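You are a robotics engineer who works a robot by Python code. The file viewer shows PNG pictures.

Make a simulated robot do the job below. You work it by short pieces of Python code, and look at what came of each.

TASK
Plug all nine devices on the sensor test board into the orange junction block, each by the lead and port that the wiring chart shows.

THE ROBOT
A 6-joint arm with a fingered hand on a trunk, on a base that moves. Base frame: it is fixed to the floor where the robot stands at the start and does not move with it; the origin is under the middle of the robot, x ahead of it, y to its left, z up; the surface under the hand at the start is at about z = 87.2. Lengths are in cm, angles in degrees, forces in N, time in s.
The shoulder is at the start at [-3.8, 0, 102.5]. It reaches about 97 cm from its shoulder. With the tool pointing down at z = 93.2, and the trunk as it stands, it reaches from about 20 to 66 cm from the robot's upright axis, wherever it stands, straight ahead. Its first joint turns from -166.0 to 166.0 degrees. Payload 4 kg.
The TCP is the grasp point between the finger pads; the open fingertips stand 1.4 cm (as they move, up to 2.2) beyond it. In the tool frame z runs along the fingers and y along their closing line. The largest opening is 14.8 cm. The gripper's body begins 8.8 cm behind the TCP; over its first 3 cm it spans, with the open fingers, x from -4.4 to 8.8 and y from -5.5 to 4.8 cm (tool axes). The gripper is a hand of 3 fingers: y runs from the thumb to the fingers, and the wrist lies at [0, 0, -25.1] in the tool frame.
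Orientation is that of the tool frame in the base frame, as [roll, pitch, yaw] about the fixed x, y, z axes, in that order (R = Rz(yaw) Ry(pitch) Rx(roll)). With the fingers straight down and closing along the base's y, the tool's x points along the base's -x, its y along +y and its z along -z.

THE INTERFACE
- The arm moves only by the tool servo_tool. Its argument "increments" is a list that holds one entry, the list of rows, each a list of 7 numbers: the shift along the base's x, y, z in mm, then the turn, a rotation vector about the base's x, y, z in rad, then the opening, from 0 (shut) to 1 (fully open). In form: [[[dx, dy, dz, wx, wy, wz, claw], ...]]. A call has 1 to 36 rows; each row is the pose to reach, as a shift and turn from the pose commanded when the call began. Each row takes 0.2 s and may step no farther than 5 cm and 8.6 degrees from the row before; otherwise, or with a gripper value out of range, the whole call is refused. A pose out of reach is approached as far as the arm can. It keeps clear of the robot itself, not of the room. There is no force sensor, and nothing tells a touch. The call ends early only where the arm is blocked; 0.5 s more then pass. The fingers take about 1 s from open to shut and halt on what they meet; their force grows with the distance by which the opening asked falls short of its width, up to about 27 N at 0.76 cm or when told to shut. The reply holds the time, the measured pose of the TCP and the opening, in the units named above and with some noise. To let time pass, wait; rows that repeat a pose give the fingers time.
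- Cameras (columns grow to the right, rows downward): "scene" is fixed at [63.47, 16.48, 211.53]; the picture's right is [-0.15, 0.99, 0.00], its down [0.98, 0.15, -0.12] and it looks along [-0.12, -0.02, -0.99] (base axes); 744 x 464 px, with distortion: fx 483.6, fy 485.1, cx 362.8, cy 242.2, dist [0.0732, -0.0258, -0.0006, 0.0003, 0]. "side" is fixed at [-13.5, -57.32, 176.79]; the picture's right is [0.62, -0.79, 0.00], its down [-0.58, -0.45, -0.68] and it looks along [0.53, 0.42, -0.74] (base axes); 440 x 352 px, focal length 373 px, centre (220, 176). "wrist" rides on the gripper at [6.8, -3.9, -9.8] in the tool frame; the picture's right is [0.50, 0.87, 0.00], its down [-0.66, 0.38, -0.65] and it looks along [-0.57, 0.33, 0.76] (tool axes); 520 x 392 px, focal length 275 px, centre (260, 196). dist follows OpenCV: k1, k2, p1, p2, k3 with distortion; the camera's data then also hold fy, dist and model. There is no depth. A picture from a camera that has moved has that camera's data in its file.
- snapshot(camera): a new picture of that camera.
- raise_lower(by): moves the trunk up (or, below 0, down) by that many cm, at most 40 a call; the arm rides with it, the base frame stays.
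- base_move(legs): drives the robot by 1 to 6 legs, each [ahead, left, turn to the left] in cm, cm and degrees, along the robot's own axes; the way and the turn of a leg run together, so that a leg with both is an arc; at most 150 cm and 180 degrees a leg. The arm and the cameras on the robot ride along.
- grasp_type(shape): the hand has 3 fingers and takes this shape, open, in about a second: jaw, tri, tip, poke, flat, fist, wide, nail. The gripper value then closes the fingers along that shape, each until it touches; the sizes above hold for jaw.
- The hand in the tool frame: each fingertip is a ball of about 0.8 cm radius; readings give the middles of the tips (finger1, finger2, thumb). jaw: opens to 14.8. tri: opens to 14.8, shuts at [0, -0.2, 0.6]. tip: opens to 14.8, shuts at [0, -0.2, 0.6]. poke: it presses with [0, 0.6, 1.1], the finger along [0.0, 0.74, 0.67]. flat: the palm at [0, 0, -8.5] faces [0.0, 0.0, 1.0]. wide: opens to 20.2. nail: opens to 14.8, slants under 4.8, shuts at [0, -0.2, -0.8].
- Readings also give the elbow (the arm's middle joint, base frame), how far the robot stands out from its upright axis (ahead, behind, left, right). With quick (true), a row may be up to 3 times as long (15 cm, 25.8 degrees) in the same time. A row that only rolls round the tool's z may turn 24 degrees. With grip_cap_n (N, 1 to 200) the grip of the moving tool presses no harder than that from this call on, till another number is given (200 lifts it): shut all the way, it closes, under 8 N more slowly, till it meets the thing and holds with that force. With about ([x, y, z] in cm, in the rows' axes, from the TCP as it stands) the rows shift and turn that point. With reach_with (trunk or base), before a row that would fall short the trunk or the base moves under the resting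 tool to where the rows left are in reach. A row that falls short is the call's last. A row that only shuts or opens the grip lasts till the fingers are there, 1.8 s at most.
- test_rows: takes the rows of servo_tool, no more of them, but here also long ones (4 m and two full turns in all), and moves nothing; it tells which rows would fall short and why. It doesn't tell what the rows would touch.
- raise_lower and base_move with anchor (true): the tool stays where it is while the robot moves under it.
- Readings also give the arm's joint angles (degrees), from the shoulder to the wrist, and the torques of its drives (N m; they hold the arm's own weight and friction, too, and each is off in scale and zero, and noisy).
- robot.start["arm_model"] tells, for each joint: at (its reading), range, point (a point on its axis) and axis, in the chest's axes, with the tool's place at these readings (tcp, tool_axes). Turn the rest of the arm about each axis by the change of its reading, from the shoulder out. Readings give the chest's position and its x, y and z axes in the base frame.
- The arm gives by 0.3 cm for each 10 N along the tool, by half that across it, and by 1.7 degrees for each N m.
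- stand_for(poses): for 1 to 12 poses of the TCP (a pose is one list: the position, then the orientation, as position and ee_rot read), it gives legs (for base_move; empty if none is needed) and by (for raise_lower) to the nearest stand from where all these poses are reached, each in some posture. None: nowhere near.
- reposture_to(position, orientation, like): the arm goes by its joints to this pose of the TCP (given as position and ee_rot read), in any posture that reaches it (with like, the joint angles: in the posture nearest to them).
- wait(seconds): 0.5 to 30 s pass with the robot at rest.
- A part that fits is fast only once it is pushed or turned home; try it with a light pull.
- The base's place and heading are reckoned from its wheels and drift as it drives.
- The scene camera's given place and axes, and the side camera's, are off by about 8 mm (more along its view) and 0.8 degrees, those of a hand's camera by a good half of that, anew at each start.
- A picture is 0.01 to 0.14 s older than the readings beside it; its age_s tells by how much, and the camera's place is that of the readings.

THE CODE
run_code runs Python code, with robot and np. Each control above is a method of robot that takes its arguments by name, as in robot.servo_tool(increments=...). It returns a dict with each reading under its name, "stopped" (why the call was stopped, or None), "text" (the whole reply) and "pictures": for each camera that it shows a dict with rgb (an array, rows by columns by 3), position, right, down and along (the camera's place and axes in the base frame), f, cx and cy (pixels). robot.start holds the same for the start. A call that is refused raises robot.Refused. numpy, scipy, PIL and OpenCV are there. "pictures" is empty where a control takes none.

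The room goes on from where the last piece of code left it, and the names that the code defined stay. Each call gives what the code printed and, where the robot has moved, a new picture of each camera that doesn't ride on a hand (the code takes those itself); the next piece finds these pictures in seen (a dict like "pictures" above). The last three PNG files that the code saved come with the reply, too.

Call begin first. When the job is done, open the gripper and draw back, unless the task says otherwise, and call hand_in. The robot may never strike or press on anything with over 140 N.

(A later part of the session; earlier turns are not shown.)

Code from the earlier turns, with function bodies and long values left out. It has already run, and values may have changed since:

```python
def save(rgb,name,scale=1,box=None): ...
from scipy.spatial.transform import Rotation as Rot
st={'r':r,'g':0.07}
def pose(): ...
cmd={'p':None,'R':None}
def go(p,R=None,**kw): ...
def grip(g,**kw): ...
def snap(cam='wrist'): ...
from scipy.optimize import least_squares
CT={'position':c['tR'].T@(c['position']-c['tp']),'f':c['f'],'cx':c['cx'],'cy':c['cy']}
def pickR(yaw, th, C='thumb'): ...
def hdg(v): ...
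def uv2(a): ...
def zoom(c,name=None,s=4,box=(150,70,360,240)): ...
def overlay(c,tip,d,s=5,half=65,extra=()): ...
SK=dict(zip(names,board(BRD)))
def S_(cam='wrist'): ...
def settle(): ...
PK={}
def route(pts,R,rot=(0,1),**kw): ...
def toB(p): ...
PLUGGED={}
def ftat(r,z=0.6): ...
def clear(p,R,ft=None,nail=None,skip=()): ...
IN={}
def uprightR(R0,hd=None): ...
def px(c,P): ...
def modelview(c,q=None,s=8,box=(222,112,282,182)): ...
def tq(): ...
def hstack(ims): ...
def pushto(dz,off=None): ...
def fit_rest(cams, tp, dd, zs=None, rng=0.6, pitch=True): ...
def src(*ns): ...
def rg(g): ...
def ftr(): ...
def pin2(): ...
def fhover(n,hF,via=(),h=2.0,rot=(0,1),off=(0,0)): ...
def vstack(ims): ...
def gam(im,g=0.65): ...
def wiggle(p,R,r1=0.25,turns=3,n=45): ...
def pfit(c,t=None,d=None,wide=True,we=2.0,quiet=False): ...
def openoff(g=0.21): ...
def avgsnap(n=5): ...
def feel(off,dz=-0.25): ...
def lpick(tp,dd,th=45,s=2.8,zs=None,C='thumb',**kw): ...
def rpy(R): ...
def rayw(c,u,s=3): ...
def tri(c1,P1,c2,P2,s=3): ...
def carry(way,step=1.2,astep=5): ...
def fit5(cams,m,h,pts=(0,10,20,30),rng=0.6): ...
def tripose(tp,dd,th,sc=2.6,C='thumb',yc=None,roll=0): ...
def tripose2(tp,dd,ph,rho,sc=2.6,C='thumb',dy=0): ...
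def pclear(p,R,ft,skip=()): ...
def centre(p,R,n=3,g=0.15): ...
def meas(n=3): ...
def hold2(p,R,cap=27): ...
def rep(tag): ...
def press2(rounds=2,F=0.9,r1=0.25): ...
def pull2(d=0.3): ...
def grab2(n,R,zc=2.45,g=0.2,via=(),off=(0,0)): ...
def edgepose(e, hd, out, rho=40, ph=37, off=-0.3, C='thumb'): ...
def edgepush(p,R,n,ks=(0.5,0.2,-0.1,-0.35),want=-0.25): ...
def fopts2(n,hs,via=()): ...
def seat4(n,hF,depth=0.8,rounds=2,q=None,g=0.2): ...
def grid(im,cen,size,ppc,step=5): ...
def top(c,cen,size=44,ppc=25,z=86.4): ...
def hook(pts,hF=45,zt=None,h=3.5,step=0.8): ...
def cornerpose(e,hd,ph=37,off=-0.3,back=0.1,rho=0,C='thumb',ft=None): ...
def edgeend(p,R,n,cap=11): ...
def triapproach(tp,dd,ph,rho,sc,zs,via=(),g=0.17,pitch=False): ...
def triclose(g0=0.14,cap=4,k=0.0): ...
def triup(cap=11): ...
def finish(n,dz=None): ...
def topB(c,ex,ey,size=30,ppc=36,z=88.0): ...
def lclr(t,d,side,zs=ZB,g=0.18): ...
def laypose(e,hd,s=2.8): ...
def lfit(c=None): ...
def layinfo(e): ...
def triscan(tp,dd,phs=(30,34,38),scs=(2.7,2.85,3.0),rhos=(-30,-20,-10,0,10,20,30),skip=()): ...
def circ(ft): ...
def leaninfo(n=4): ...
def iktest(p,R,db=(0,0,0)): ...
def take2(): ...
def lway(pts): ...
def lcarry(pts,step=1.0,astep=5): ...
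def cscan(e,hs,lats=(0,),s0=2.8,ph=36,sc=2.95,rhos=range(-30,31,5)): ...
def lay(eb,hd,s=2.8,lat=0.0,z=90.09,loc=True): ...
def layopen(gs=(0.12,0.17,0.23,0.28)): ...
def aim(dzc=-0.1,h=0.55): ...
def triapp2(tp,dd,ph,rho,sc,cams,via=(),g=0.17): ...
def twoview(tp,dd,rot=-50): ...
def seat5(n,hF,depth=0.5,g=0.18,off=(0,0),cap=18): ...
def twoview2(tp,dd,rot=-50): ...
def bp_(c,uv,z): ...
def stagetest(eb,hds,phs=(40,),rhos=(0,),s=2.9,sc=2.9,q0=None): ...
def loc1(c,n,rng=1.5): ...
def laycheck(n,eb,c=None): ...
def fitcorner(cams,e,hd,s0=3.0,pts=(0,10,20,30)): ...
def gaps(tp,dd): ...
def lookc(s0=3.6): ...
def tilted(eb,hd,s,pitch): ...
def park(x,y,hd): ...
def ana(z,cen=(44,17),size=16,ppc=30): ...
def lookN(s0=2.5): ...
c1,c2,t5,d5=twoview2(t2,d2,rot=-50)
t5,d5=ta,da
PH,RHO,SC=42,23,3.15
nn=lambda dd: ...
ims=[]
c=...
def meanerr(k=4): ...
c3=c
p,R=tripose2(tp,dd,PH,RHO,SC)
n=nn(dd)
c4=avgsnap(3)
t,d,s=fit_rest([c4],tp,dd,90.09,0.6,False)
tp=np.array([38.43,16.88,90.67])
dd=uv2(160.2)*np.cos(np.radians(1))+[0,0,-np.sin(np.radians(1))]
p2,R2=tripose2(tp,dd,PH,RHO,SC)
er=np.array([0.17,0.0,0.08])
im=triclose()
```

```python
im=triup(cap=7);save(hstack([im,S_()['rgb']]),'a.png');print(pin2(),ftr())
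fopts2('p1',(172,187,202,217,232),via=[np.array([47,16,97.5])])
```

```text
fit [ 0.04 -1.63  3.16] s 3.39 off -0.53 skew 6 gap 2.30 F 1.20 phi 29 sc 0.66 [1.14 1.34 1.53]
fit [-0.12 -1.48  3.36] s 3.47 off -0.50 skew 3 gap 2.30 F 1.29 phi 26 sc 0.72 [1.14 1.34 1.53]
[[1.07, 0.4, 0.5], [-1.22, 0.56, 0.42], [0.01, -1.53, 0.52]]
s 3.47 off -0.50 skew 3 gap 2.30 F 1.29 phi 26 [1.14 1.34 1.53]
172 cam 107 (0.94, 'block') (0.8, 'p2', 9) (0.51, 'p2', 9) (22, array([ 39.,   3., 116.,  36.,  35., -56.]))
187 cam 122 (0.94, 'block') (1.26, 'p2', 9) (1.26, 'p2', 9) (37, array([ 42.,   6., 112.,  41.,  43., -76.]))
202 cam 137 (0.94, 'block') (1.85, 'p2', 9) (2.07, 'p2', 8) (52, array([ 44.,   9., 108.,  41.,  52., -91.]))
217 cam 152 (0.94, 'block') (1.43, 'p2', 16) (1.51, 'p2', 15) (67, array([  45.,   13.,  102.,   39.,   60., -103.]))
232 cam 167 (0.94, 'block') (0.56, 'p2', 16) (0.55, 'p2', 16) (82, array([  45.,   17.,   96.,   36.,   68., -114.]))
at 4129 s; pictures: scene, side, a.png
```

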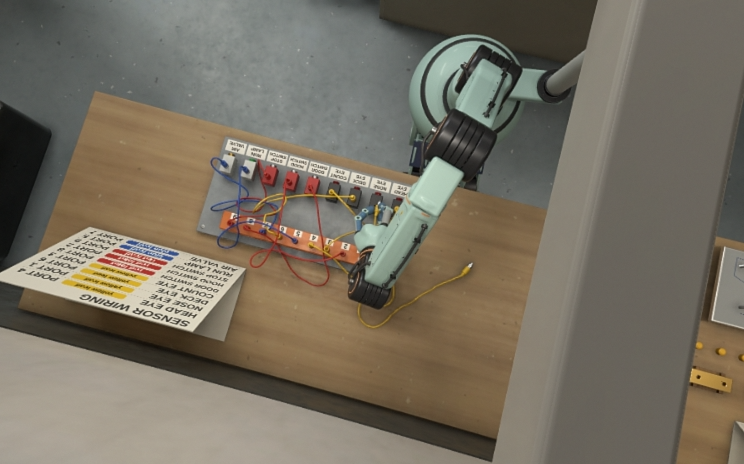

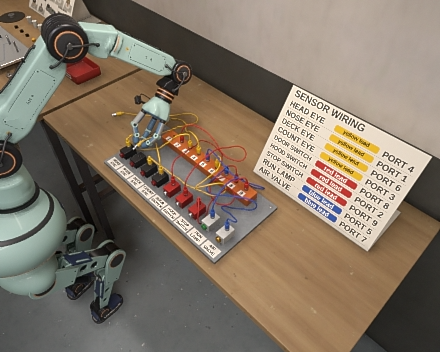

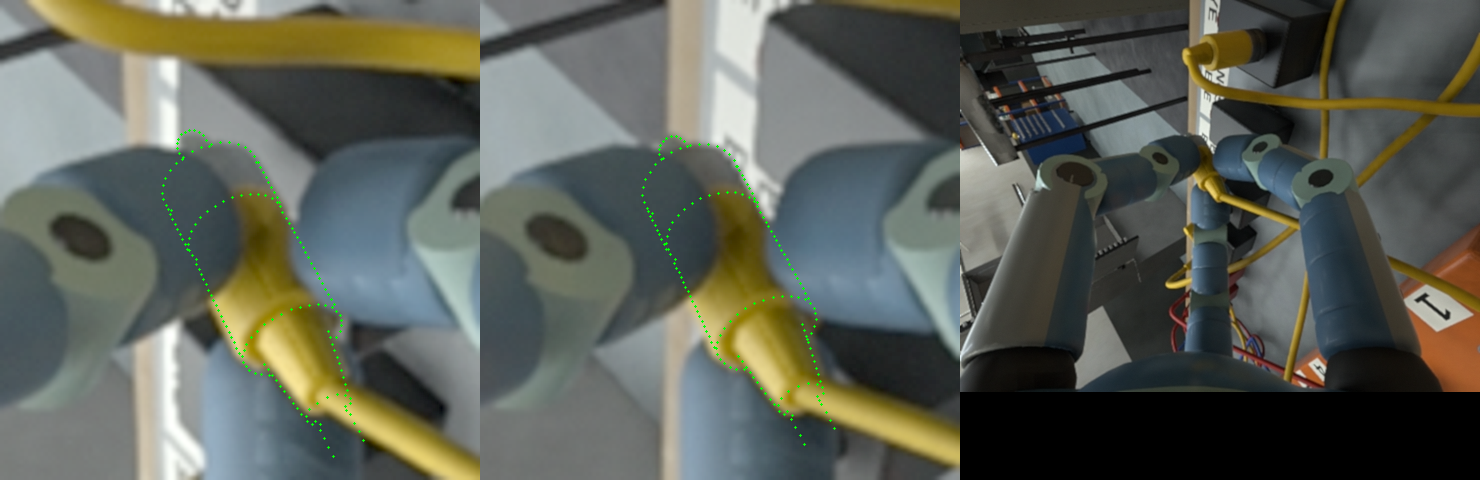

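```python
PLUGGED['p1']=1
for hd,ey in ((178,17.8),(186,18.0),(194,18.1)):
    t,d=tilted((-12.8,ey),hd,2.55,3)
    for ph in (42,48):
        out=[]
        for rho in (-10,0,10,20):
            p,R=tripose2(t,d,ph,rho,3.15);a=min(clear(p,R,ftat(1.35)),clear(p,R,ftat(rg(0.15))));out.append((a[0],a[1][-4:],pclear(p,R,ftat(rg(0.15)),skip=('HEAD','DECK'))[:2]))
        print(hd,ph,out)
del PLUGGED['p1']
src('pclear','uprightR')
```

```text
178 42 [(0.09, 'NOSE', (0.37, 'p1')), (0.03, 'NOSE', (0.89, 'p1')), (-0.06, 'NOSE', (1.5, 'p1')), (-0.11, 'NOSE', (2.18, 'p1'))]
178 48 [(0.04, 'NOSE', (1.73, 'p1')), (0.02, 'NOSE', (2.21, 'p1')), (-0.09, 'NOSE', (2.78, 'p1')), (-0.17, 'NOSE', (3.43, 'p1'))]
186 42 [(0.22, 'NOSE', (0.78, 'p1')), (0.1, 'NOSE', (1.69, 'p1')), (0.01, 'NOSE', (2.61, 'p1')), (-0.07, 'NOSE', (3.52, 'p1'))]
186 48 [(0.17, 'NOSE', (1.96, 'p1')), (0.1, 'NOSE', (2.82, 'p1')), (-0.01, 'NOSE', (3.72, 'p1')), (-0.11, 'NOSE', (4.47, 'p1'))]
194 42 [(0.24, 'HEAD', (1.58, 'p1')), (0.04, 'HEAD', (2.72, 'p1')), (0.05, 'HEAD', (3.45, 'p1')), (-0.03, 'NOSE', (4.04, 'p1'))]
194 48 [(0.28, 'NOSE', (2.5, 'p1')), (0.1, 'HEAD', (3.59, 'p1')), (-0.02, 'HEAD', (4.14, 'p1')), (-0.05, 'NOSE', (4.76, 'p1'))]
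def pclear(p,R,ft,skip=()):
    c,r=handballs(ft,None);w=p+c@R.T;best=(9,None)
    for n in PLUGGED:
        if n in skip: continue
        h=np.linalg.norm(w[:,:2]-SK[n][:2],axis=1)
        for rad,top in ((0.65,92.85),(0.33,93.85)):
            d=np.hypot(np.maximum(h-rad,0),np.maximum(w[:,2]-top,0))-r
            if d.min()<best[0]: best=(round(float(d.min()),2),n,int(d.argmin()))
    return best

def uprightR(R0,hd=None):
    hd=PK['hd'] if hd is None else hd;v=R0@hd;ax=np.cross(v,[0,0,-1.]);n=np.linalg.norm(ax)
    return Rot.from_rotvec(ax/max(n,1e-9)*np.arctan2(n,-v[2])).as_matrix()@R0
at 4129 s; pictures: none, as the robot has not moved
```

```python
R0=cmd['R'];Rf=uprightR(pickR(200,0,'thumb'));pf=SK['p1']-Rf@PK['htp']
from scipy.spatial.transform import Slerp
sl=Slerp([0,1],Rot.from_matrix([R0,Rf]))
way=[(np.array([44.5,17,96.3]),R0),(np.array([49,16,98.]),sl(0.45).as_matrix()),(pf+[0,0.8,4.5],Rf)]
im=carry(way);save(im,'a.png');print(pin2(),ftr())
```

```text
None [ 43.   8. 109.  41.  51. -88.] [(4.42, 'plug HEAD'), (5.81, 'plug p2'), (4.49, 'plug p2')]
fit [-0.12 -1.47  3.39] s 3.49 off -0.49 skew 3 gap 2.30 F 1.30 phi 26 sc 0.69 [1.14 1.34 1.53]
fit [-0.01 -1.54  3.28] s 3.43 off -0.55 skew 5 gap 2.30 F 1.22 phi 27 sc 0.70 [1.14 1.34 1.53]
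fit [-0.01 -1.44  3.35] s 3.43 off -0.51 skew 6 gap 2.20 F 1.12 phi 25 sc 0.65 [1.05 1.34 1.31]
s 3.43 off -0.51 skew 6 gap 2.20 F 1.12 phi 25 [1.05 1.34 1.31]
at 4135 s; pictures: scene, side, a.png
```

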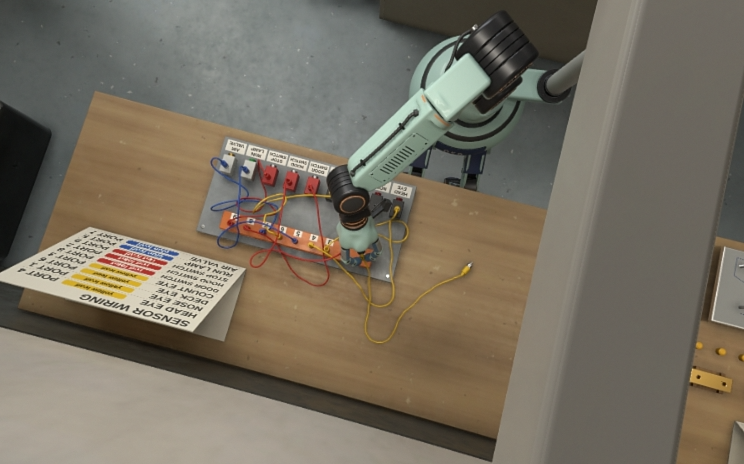

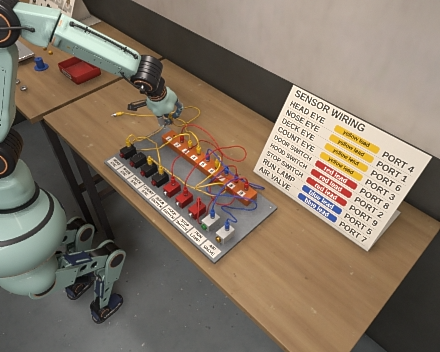

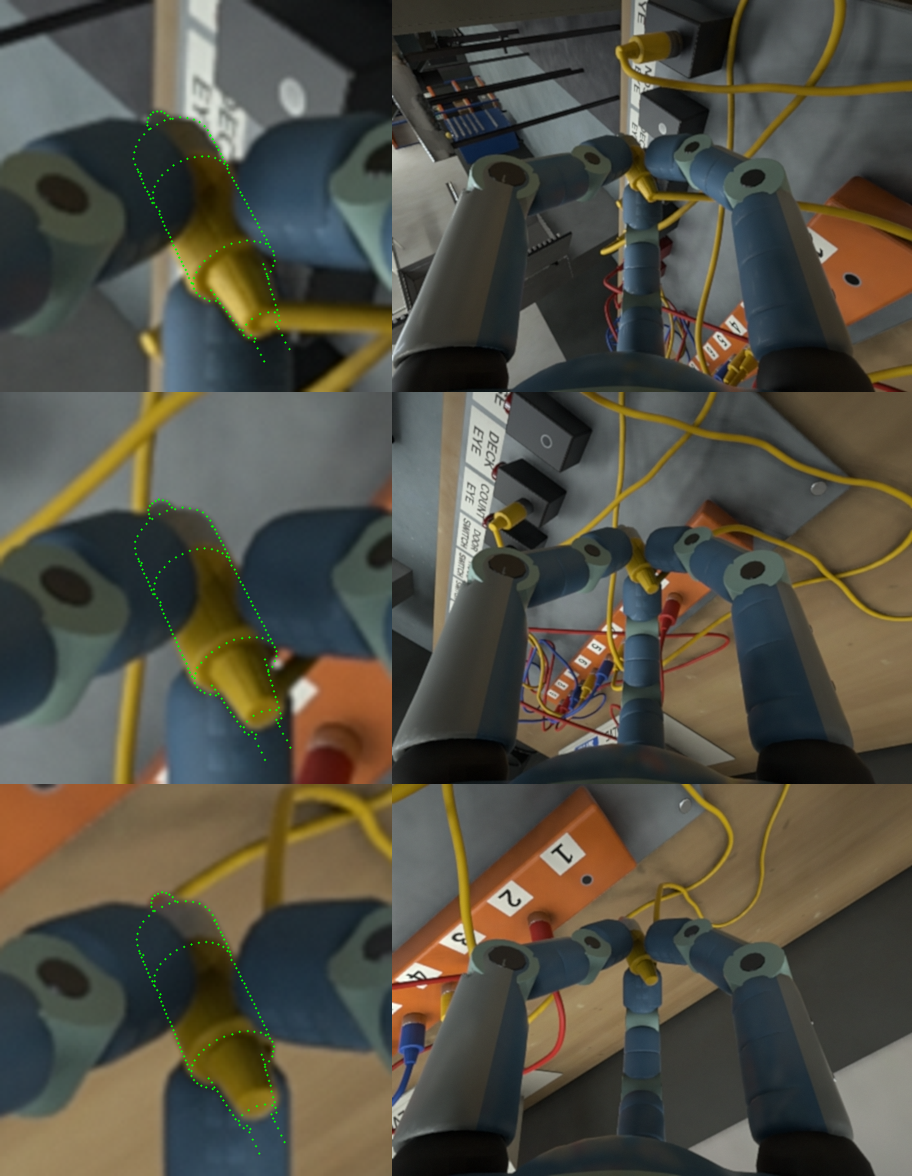

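```python
c=avgsnap(3);im=pfit(c);print(st['r']['fingertips'])
save(vstack([hstack([gam(zoom(c,s=5,box=(170,50,350,230)),0.6),gam(zoom(snap('side'),s=9,box=(130,85,230,185)),0.7)])]),'a.png')
```

```text
fit [-0.01 -1.44  3.35] s 3.43 off -0.51 skew 6 gap 2.20 F 1.12 phi 25 sc 0.65 [1.05 1.34 1.31]
[[0.97, 0.41, 0.51], [-1.22, 0.56, 0.42], [0.04, -1.31, 0.48]]
at 4135 s; pictures: a.png
```

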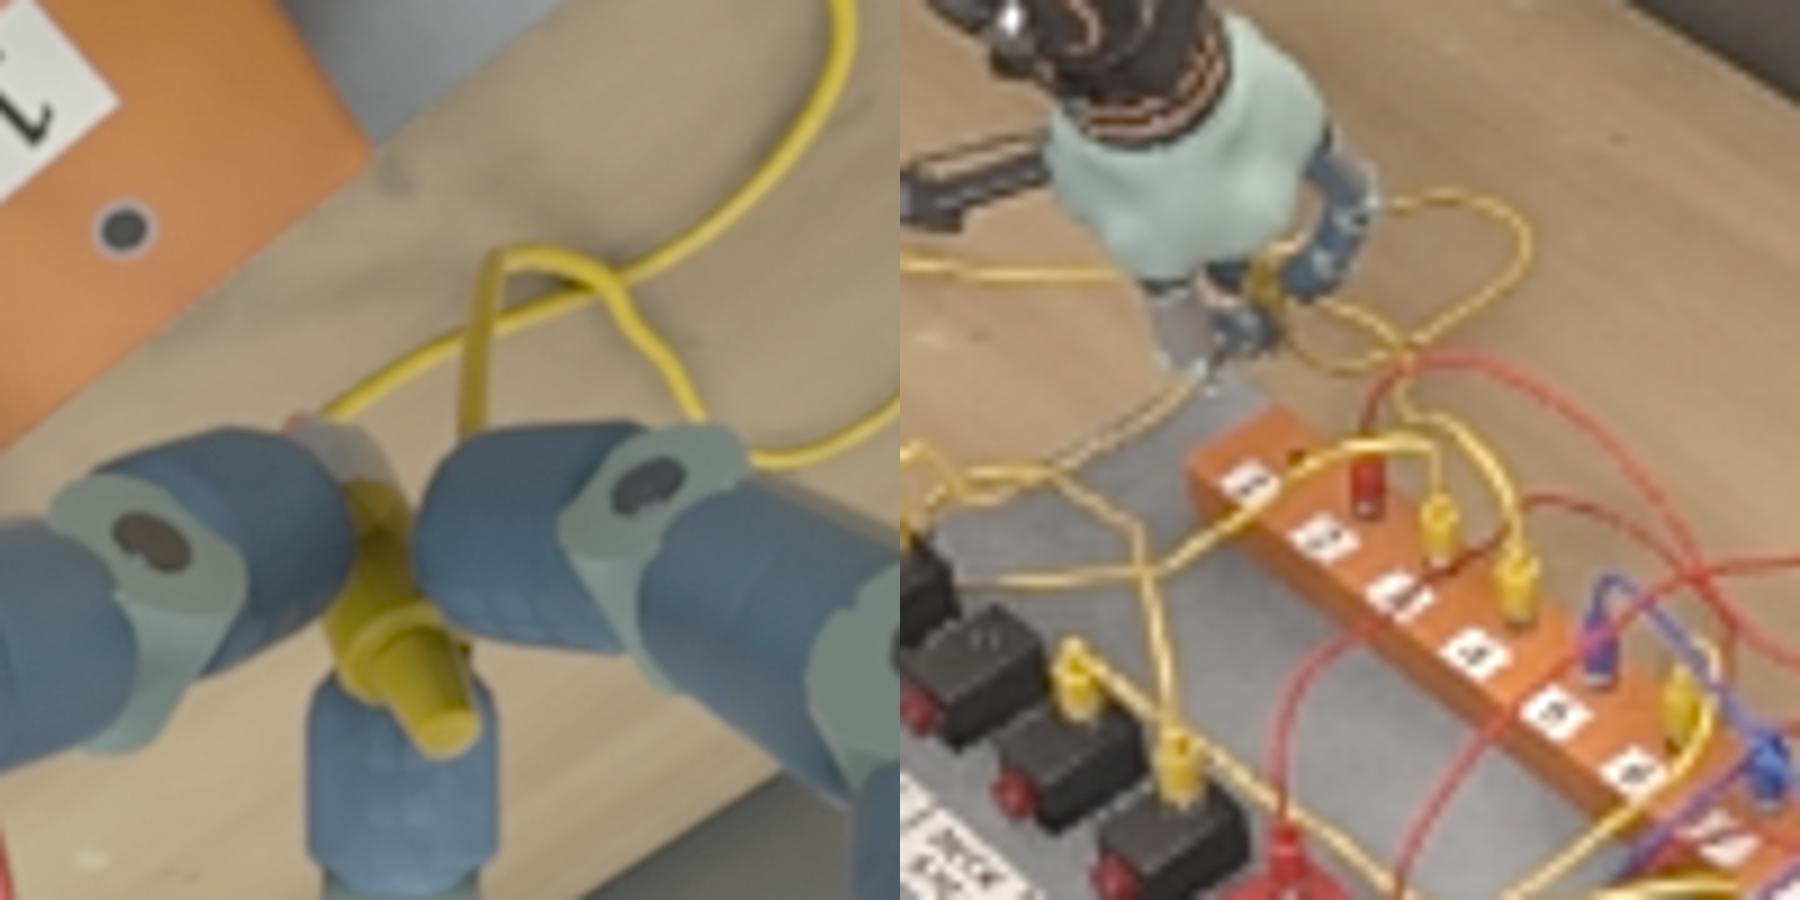

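```python
i0=fhover('p1',200,h=2.2)
ts=[];ds=[]
for i in range(3): pfit(S_(),quiet=True);ts.append(PK['htp']);ds.append(PK['hd']);print(PK['htp'],PK['hd'],round(PK['hs'],2))
PK['htp']=np.mean(ts,0);PK['hd']=np.mean(ds,0)/np.linalg.norm(np.mean(ds,0))
IN['qs']=IN['q'].copy()
i1=aim(dzc=-0.0)
save(vstack([i0,i1]),'a.png');print(ftr())
```

```text
fit [ 0.01 -1.44  3.34] s 3.42 off -0.52 skew 6 gap 2.20 F 1.11 phi 25 sc 0.58 [1.05 1.34 1.31]
too few 1
socket [0.24 0.06 0.  ] 1.71
(1.34, 'block', 14)
[ 0.01 -1.43  3.35] [ 0.04 -0.42  0.91] 0.59
[ 0.01 -1.43  3.34] [ 0.04 -0.42  0.91] 0.57
[ 0.01 -1.43  3.35] [ 0.04 -0.42  0.91] 0.6
err [ 0.29 -0.01  0.03] ring [-0.14  0.03  0.    1.63]
[1.05 1.34 1.31]
at 4140 s; pictures: scene, side, a.png
```

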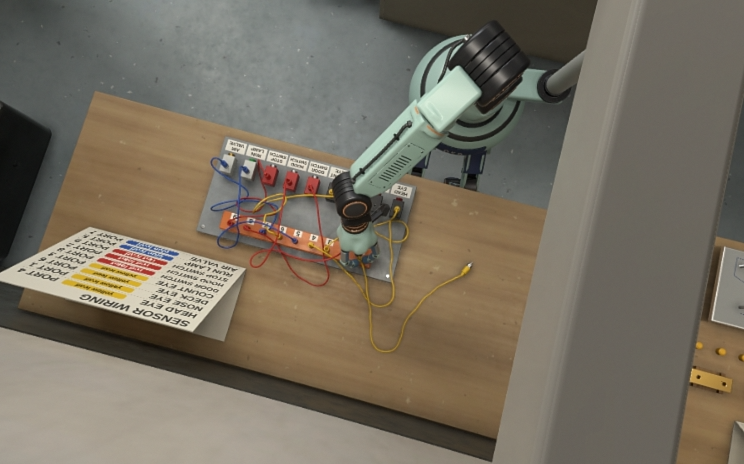

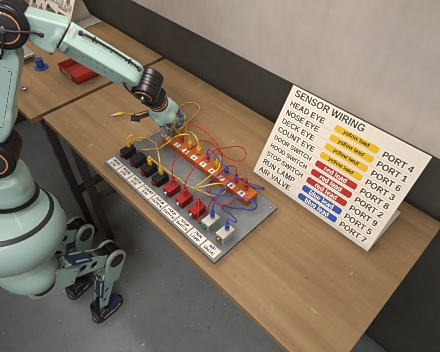

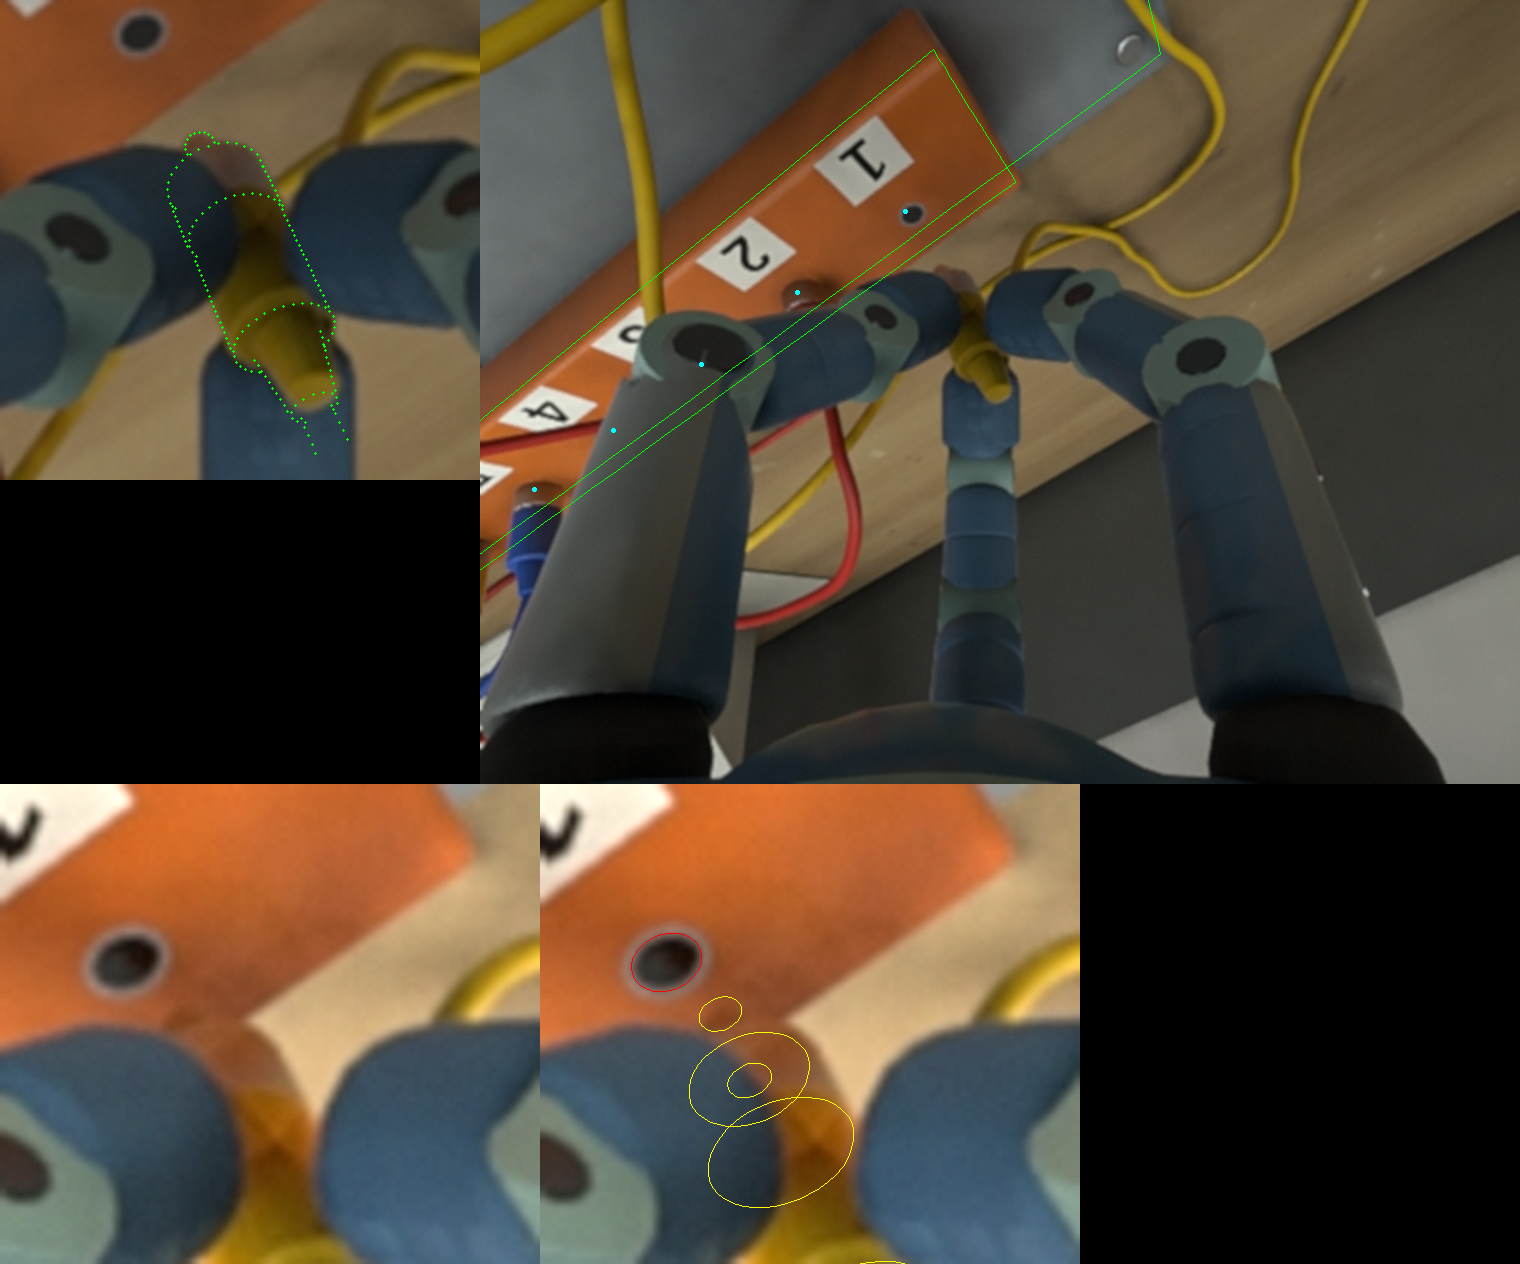

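```python
go(cmd['p']+[0,0,0.6],step=0.3,hold=1);c=avgsnap(4);t0,d0=PK['htp'].copy(),PK['hd'].copy();res=[]
for k in (0,0.2,0.4):
  for dph in (0,-5):
    d1=Rot.from_rotvec([np.radians(dph),0,0]).apply(d0);t1=t0-3.0*d0+(3.0+k)*d1
    im=pfit(c,t1,d1);res.append((PK['hs'],PK['htp'].copy(),PK['hd'].copy(),im))
res.sort(key=lambda r:-r[0]);PK.update(hs=res[0][0],htp=res[0][1],hd=res[0][2])
save(vstack([hstack([gam(r[3],0.6) for r in res[:3]]),modelview(c,IN['qs'],s=8,box=(205,110,295,210))]),'a.png');print(ftr())
```

```text
fit [-0.03 -1.35  3.36] s 3.39 off -0.52 skew 6 gap 2.20 F 1.13 phi 24 sc 0.53 [1.05 1.34 1.31]
fit [-0.69 -0.54  3.3 ] s 3.03 off -0.50 skew -7 gap 2.20 F 1.29 phi 14 sc 0.60 [1.05 1.34 1.31]
fit [-0.03 -1.35  3.37] s 3.40 off -0.52 skew 6 gap 2.20 F 1.13 phi 24 sc 0.53 [1.05 1.34 1.31]
fit [-0.03 -1.35  3.37] s 3.40 off -0.52 skew 6 gap 2.20 F 1.13 phi 24 sc 0.53 [1.05 1.34 1.31]
fit [-0.03 -1.35  3.37] s 3.40 off -0.52 skew 6 gap 2.20 F 1.13 phi 24 sc 0.52 [1.05 1.34 1.31]
fit [-0.03 -1.35  3.37] s 3.40 off -0.52 skew 6 gap 2.20 F 1.13 phi 24 sc 0.53 [1.05 1.34 1.31]
[1.05 1.34 1.31]
at 4140 s; pictures: scene, side, a.png
```

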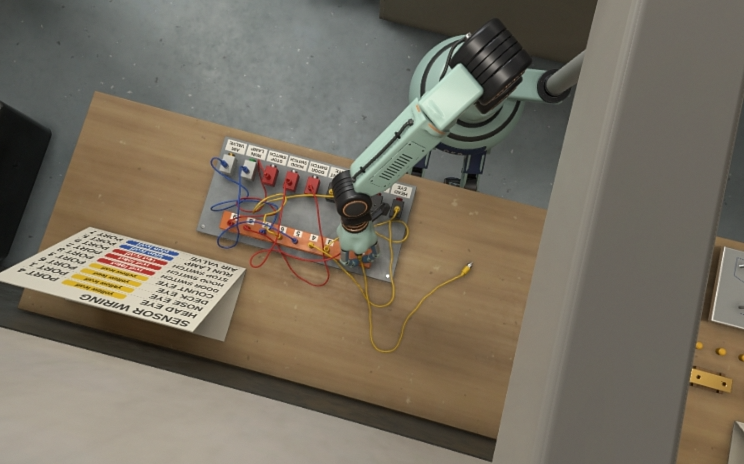

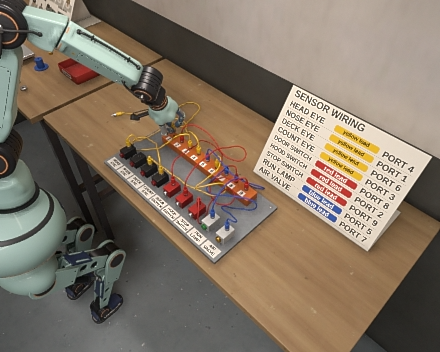

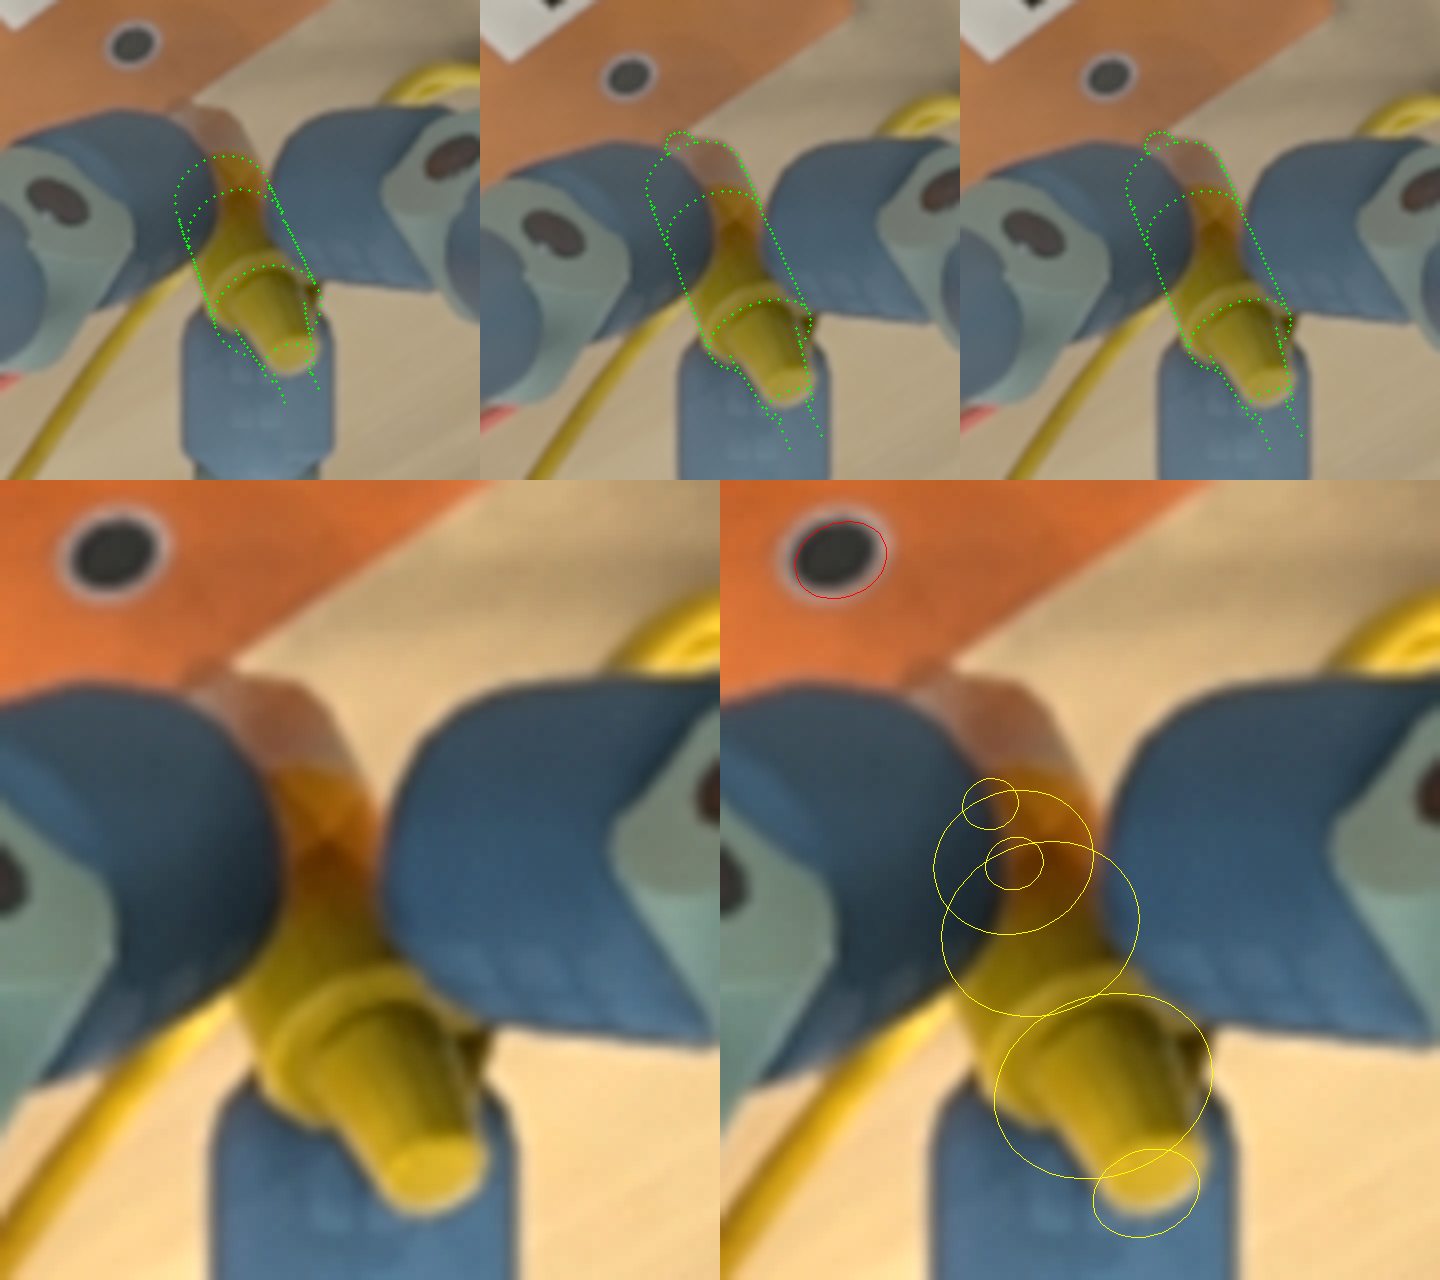

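```python
def mfit(tail,rim,pin,ytops,t0,d0,wf=6):
    ft=np.array(st['r']['fingertips'])
    def un(x): d=np.array([x[3],x[4],1.]);return x[:3],d/np.linalg.norm(d)
    def ytop(t,d,s,r):
        u=np.cross(d,[1,0,0.01]);u/=np.linalg.norm(u);w=np.cross(d,u);return min(px(CT,t-s*d+r*(np.cos(a)*u+np.sin(a)*w))[1] for a in np.linspace(0,2*np.pi,60))
    def f(x):
        t,d=un(x);r=[*(px(CT,t-4.64*d)-tail),*(px(CT,t-3.61*d)-rim),*(0.7*(px(CT,t-0.25*d)-pin))]
        r+=[ytop(t,d,s,rr)-y for (s,rr),y in zip(((0.88,0.6),(1.79,0.65),(3.61,0.65)),ytops)]
        D=[np.linalg.norm(k-t-((k-t)@d)*d) for k in ft];r+=[wf*(D[0]-D[1]),wf*(D[2]-0.5*(D[0]+D[1])+0.08)]
        return np.array(r)
    s=least_squares(f,np.r_[t0,d0[:2]/d0[2]],diff_step=1e-3);t,d=un(s.x);print(t,d,f(s.x).round(1));return t,d
t,d=mfit((258.2,196.0),(250.5,180.75),(231.3,135.0),(133.5,145.5,170.1),np.array([-0.03,-1.35,3.4]),d0)
PK.update(htp=t,hd=d);print(pin2())
save(modelview(c,IN['qs'],s=8,box=(205,110,295,210)),'a.png')
```

```text
[-0.1  -1.39  3.58] [ 0.01 -0.39  0.92] [-0.2  0.5  0.3 -0.6 -0.2  0.3  0.4 -0.8  0.4 -0.1  0.2]
s 3.61 off -0.50 skew 4 gap 2.20 F 1.16 phi 23
at 4140 s; pictures: a.png
```

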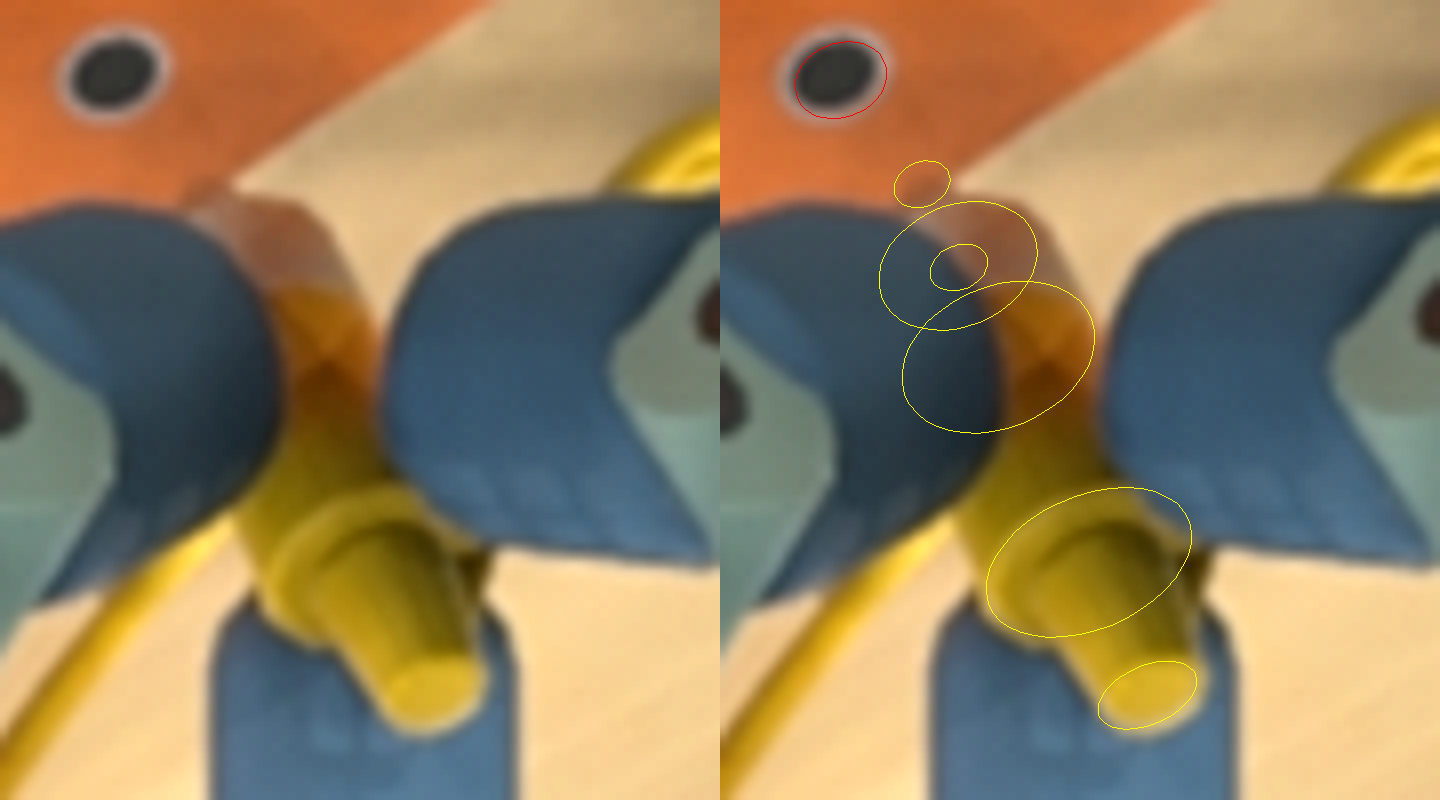

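```python
i1=aim(dzc=0.0)
ld,c=feel((0,0),-0.3)
save(vstack([i1,modelview(c,IN['qs'],s=6,box=(200,95,290,175))]),'a.png');print(ftr())
```

```text
err [0.47 0.01 0.09] ring [-0.18 -0.05  0.    1.67]
off [0 0] load 4.5 depth 0.17 [0.27 0.01] slip [0.2 0.2]
[1.05 1.34 1.31]
at 4145 s; pictures: scene, side, a.png
```

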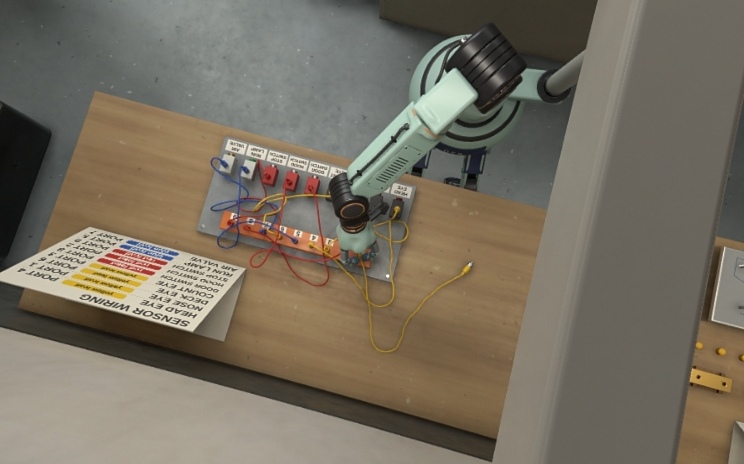

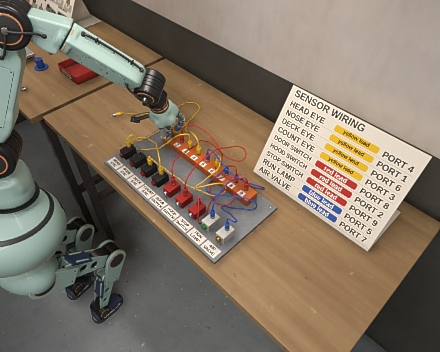

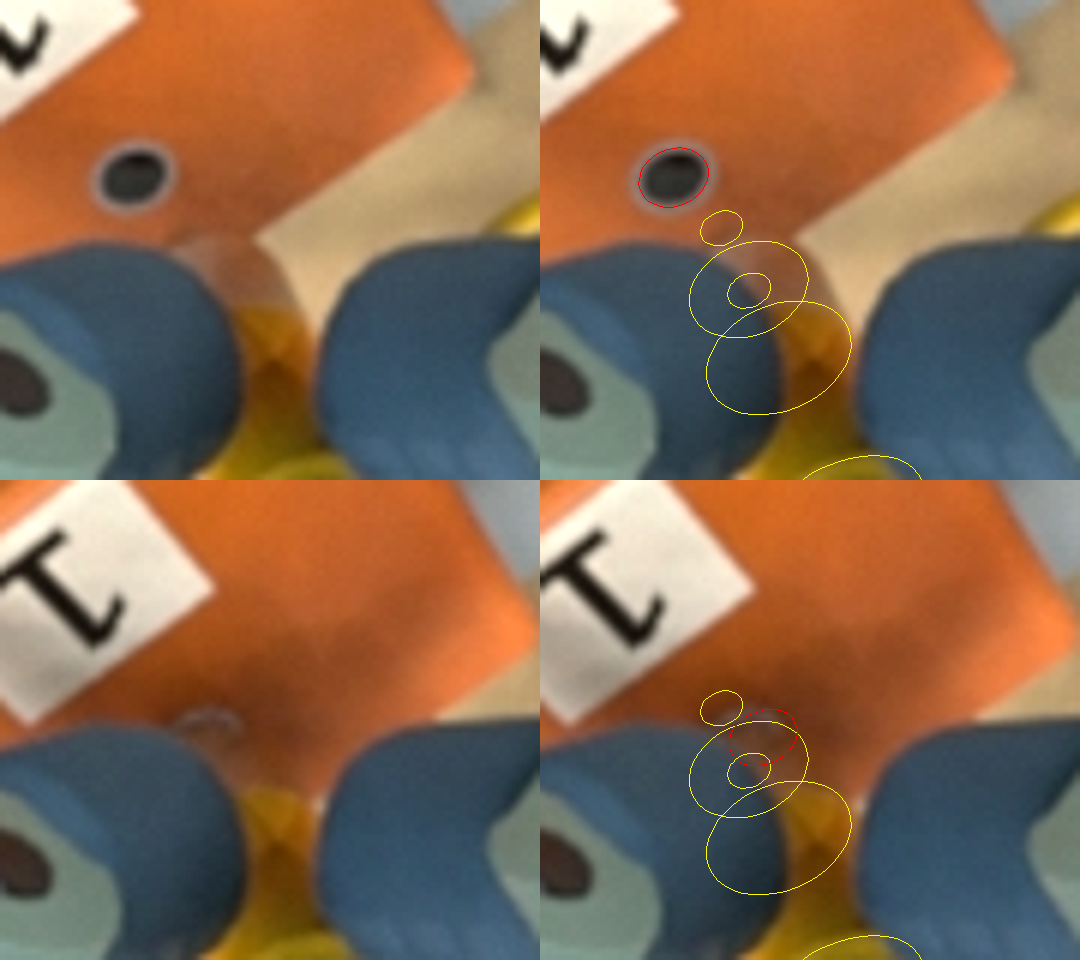

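```python
IN['qs']=IN['qs']+[-0.18,-0.05,0]
grip(0,grip_cap_n=9);ims=[gam(zoom(S_(),s=6,box=(205,105,295,215)),0.6)];print(ftr())
for dz in (-0.5,-0.7,-0.9):
    d,ld=pushto(dz);c=S_();print(ftr());ims.append(gam(zoom(c,s=6,box=(205,105,295,215)),0.6))
    if ld>10: break
save(hstack(ims[:1]+ims[-2:]),'a.png')
```

```text
[1.05 1.22 1.31]
dz -0.50 depth 0.31 load 5.8 by load 0.33 [0.22 0.12]
[1.05 1.22 1.31]
dz -0.70 depth 0.41 load 9.0 by load 0.43 [ 0.22 -0.01]
[1.05 1.22 1.28]
dz -0.90 depth 0.67 load 11.5 by load 0.55 [ 0.25 -0.01]
[1.05 1.31 1.33]
at 4148 s; pictures: scene, side, a.png
```

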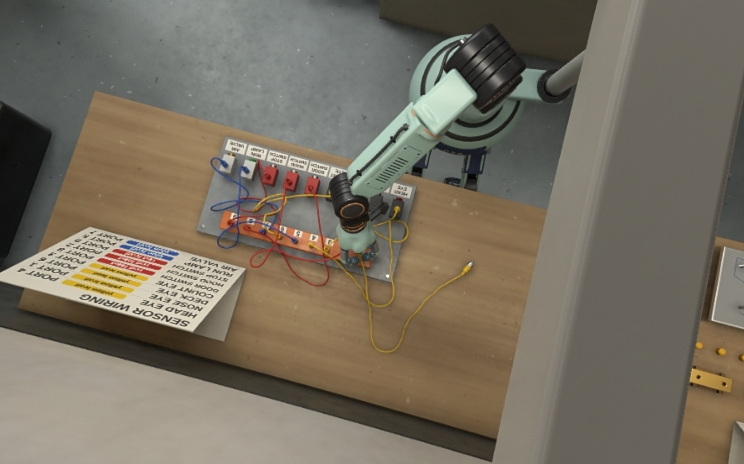

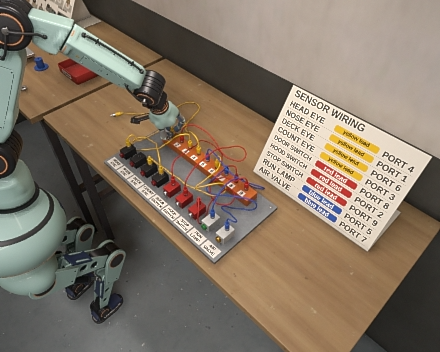

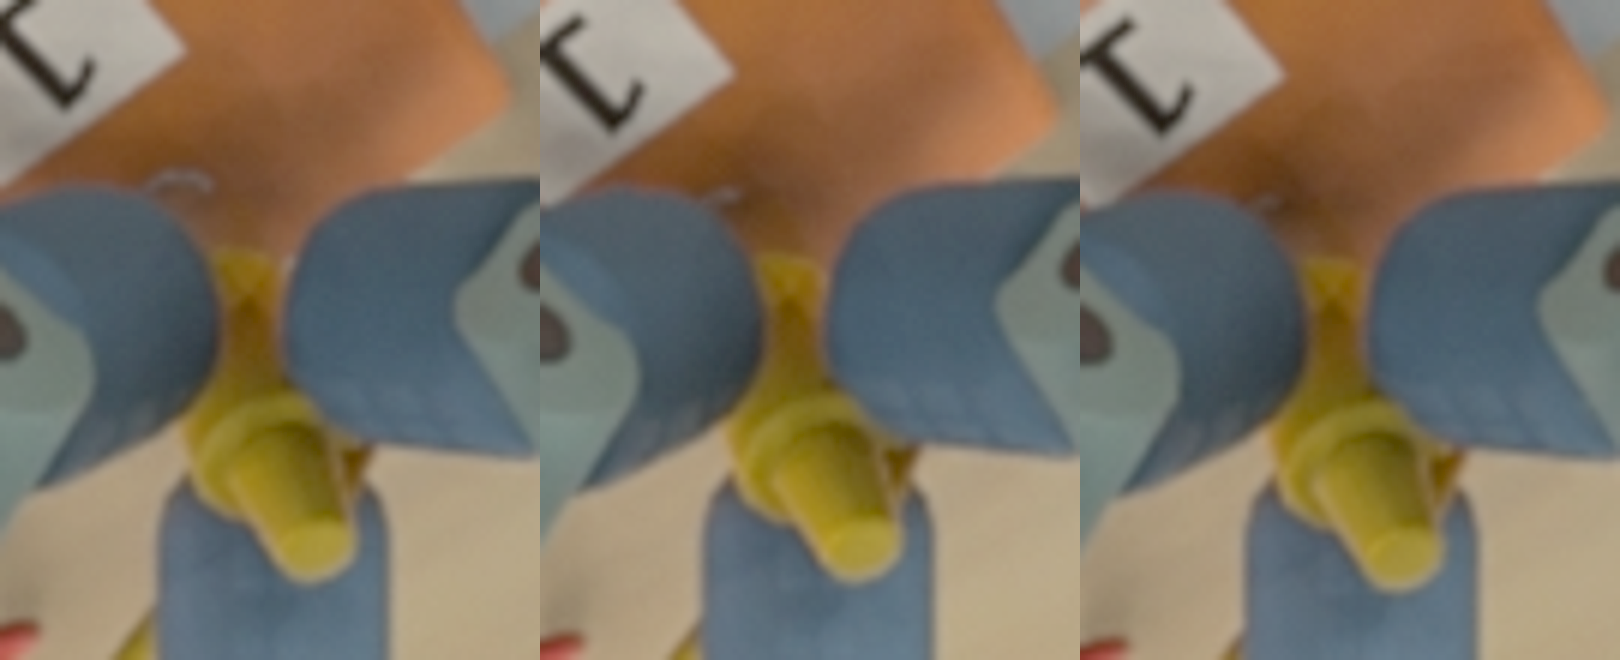

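```python
grip(0,grip_cap_n=11);wiggle(cmd['p'].copy(),cmd['R'],r1=0.15,turns=2,n=20);ims=[]
for dz in (-0.9,-1.08,-1.25):
    d,ld=pushto(dz);c=S_();print(ftr());ims.append(gam(zoom(c,s=6,box=(205,105,295,215)),0.6))
    if ld>12: break
save(hstack(ims),'a.png')
```

```text
dz -0.90 depth 0.63 load 11.5 by load 0.56 [ 0.29 -0.07]
[1.08 1.23 1.27]
dz -1.08 depth 0.64 load 13.4 by load 0.68 [ 0.31 -0.07]
[1.08 1.23 1.27]
at 4155 s; pictures: scene, side, a.png
```

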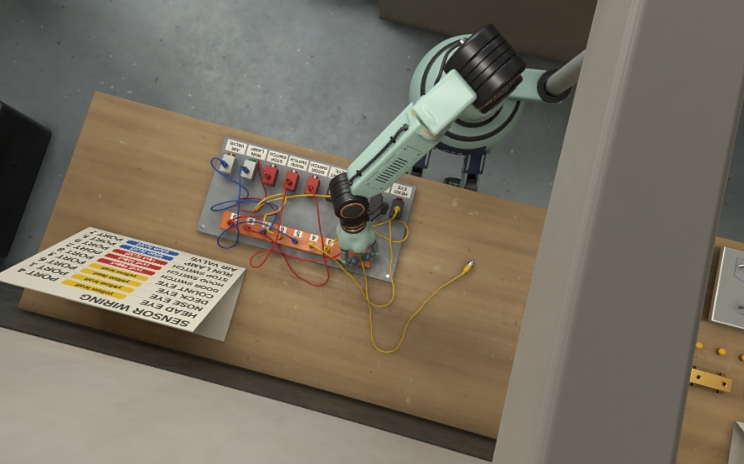

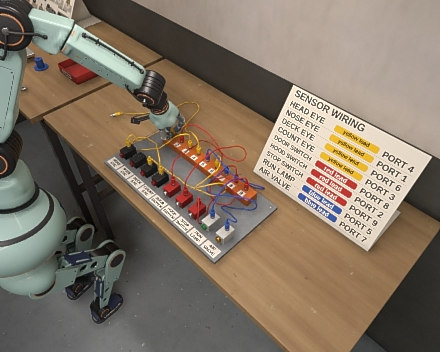

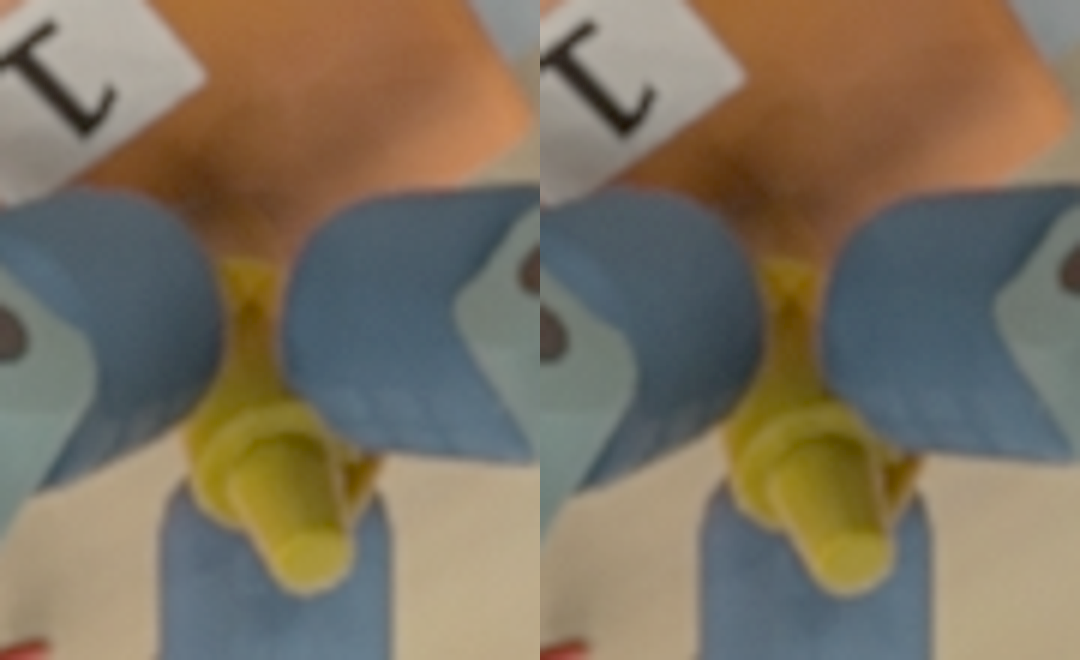

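```python
i1=openoff(0.19)
c=avgsnap(3)
save(hstack([i1,gam(zoom(c,s=6,box=(195,95,305,215)),0.6)]),'a.png')
```

```text
p1 stand fit [-0.29  0.15 -0.09  0.36 -0.13] 0.64
at 4158 s; pictures: scene, side, a.png
```

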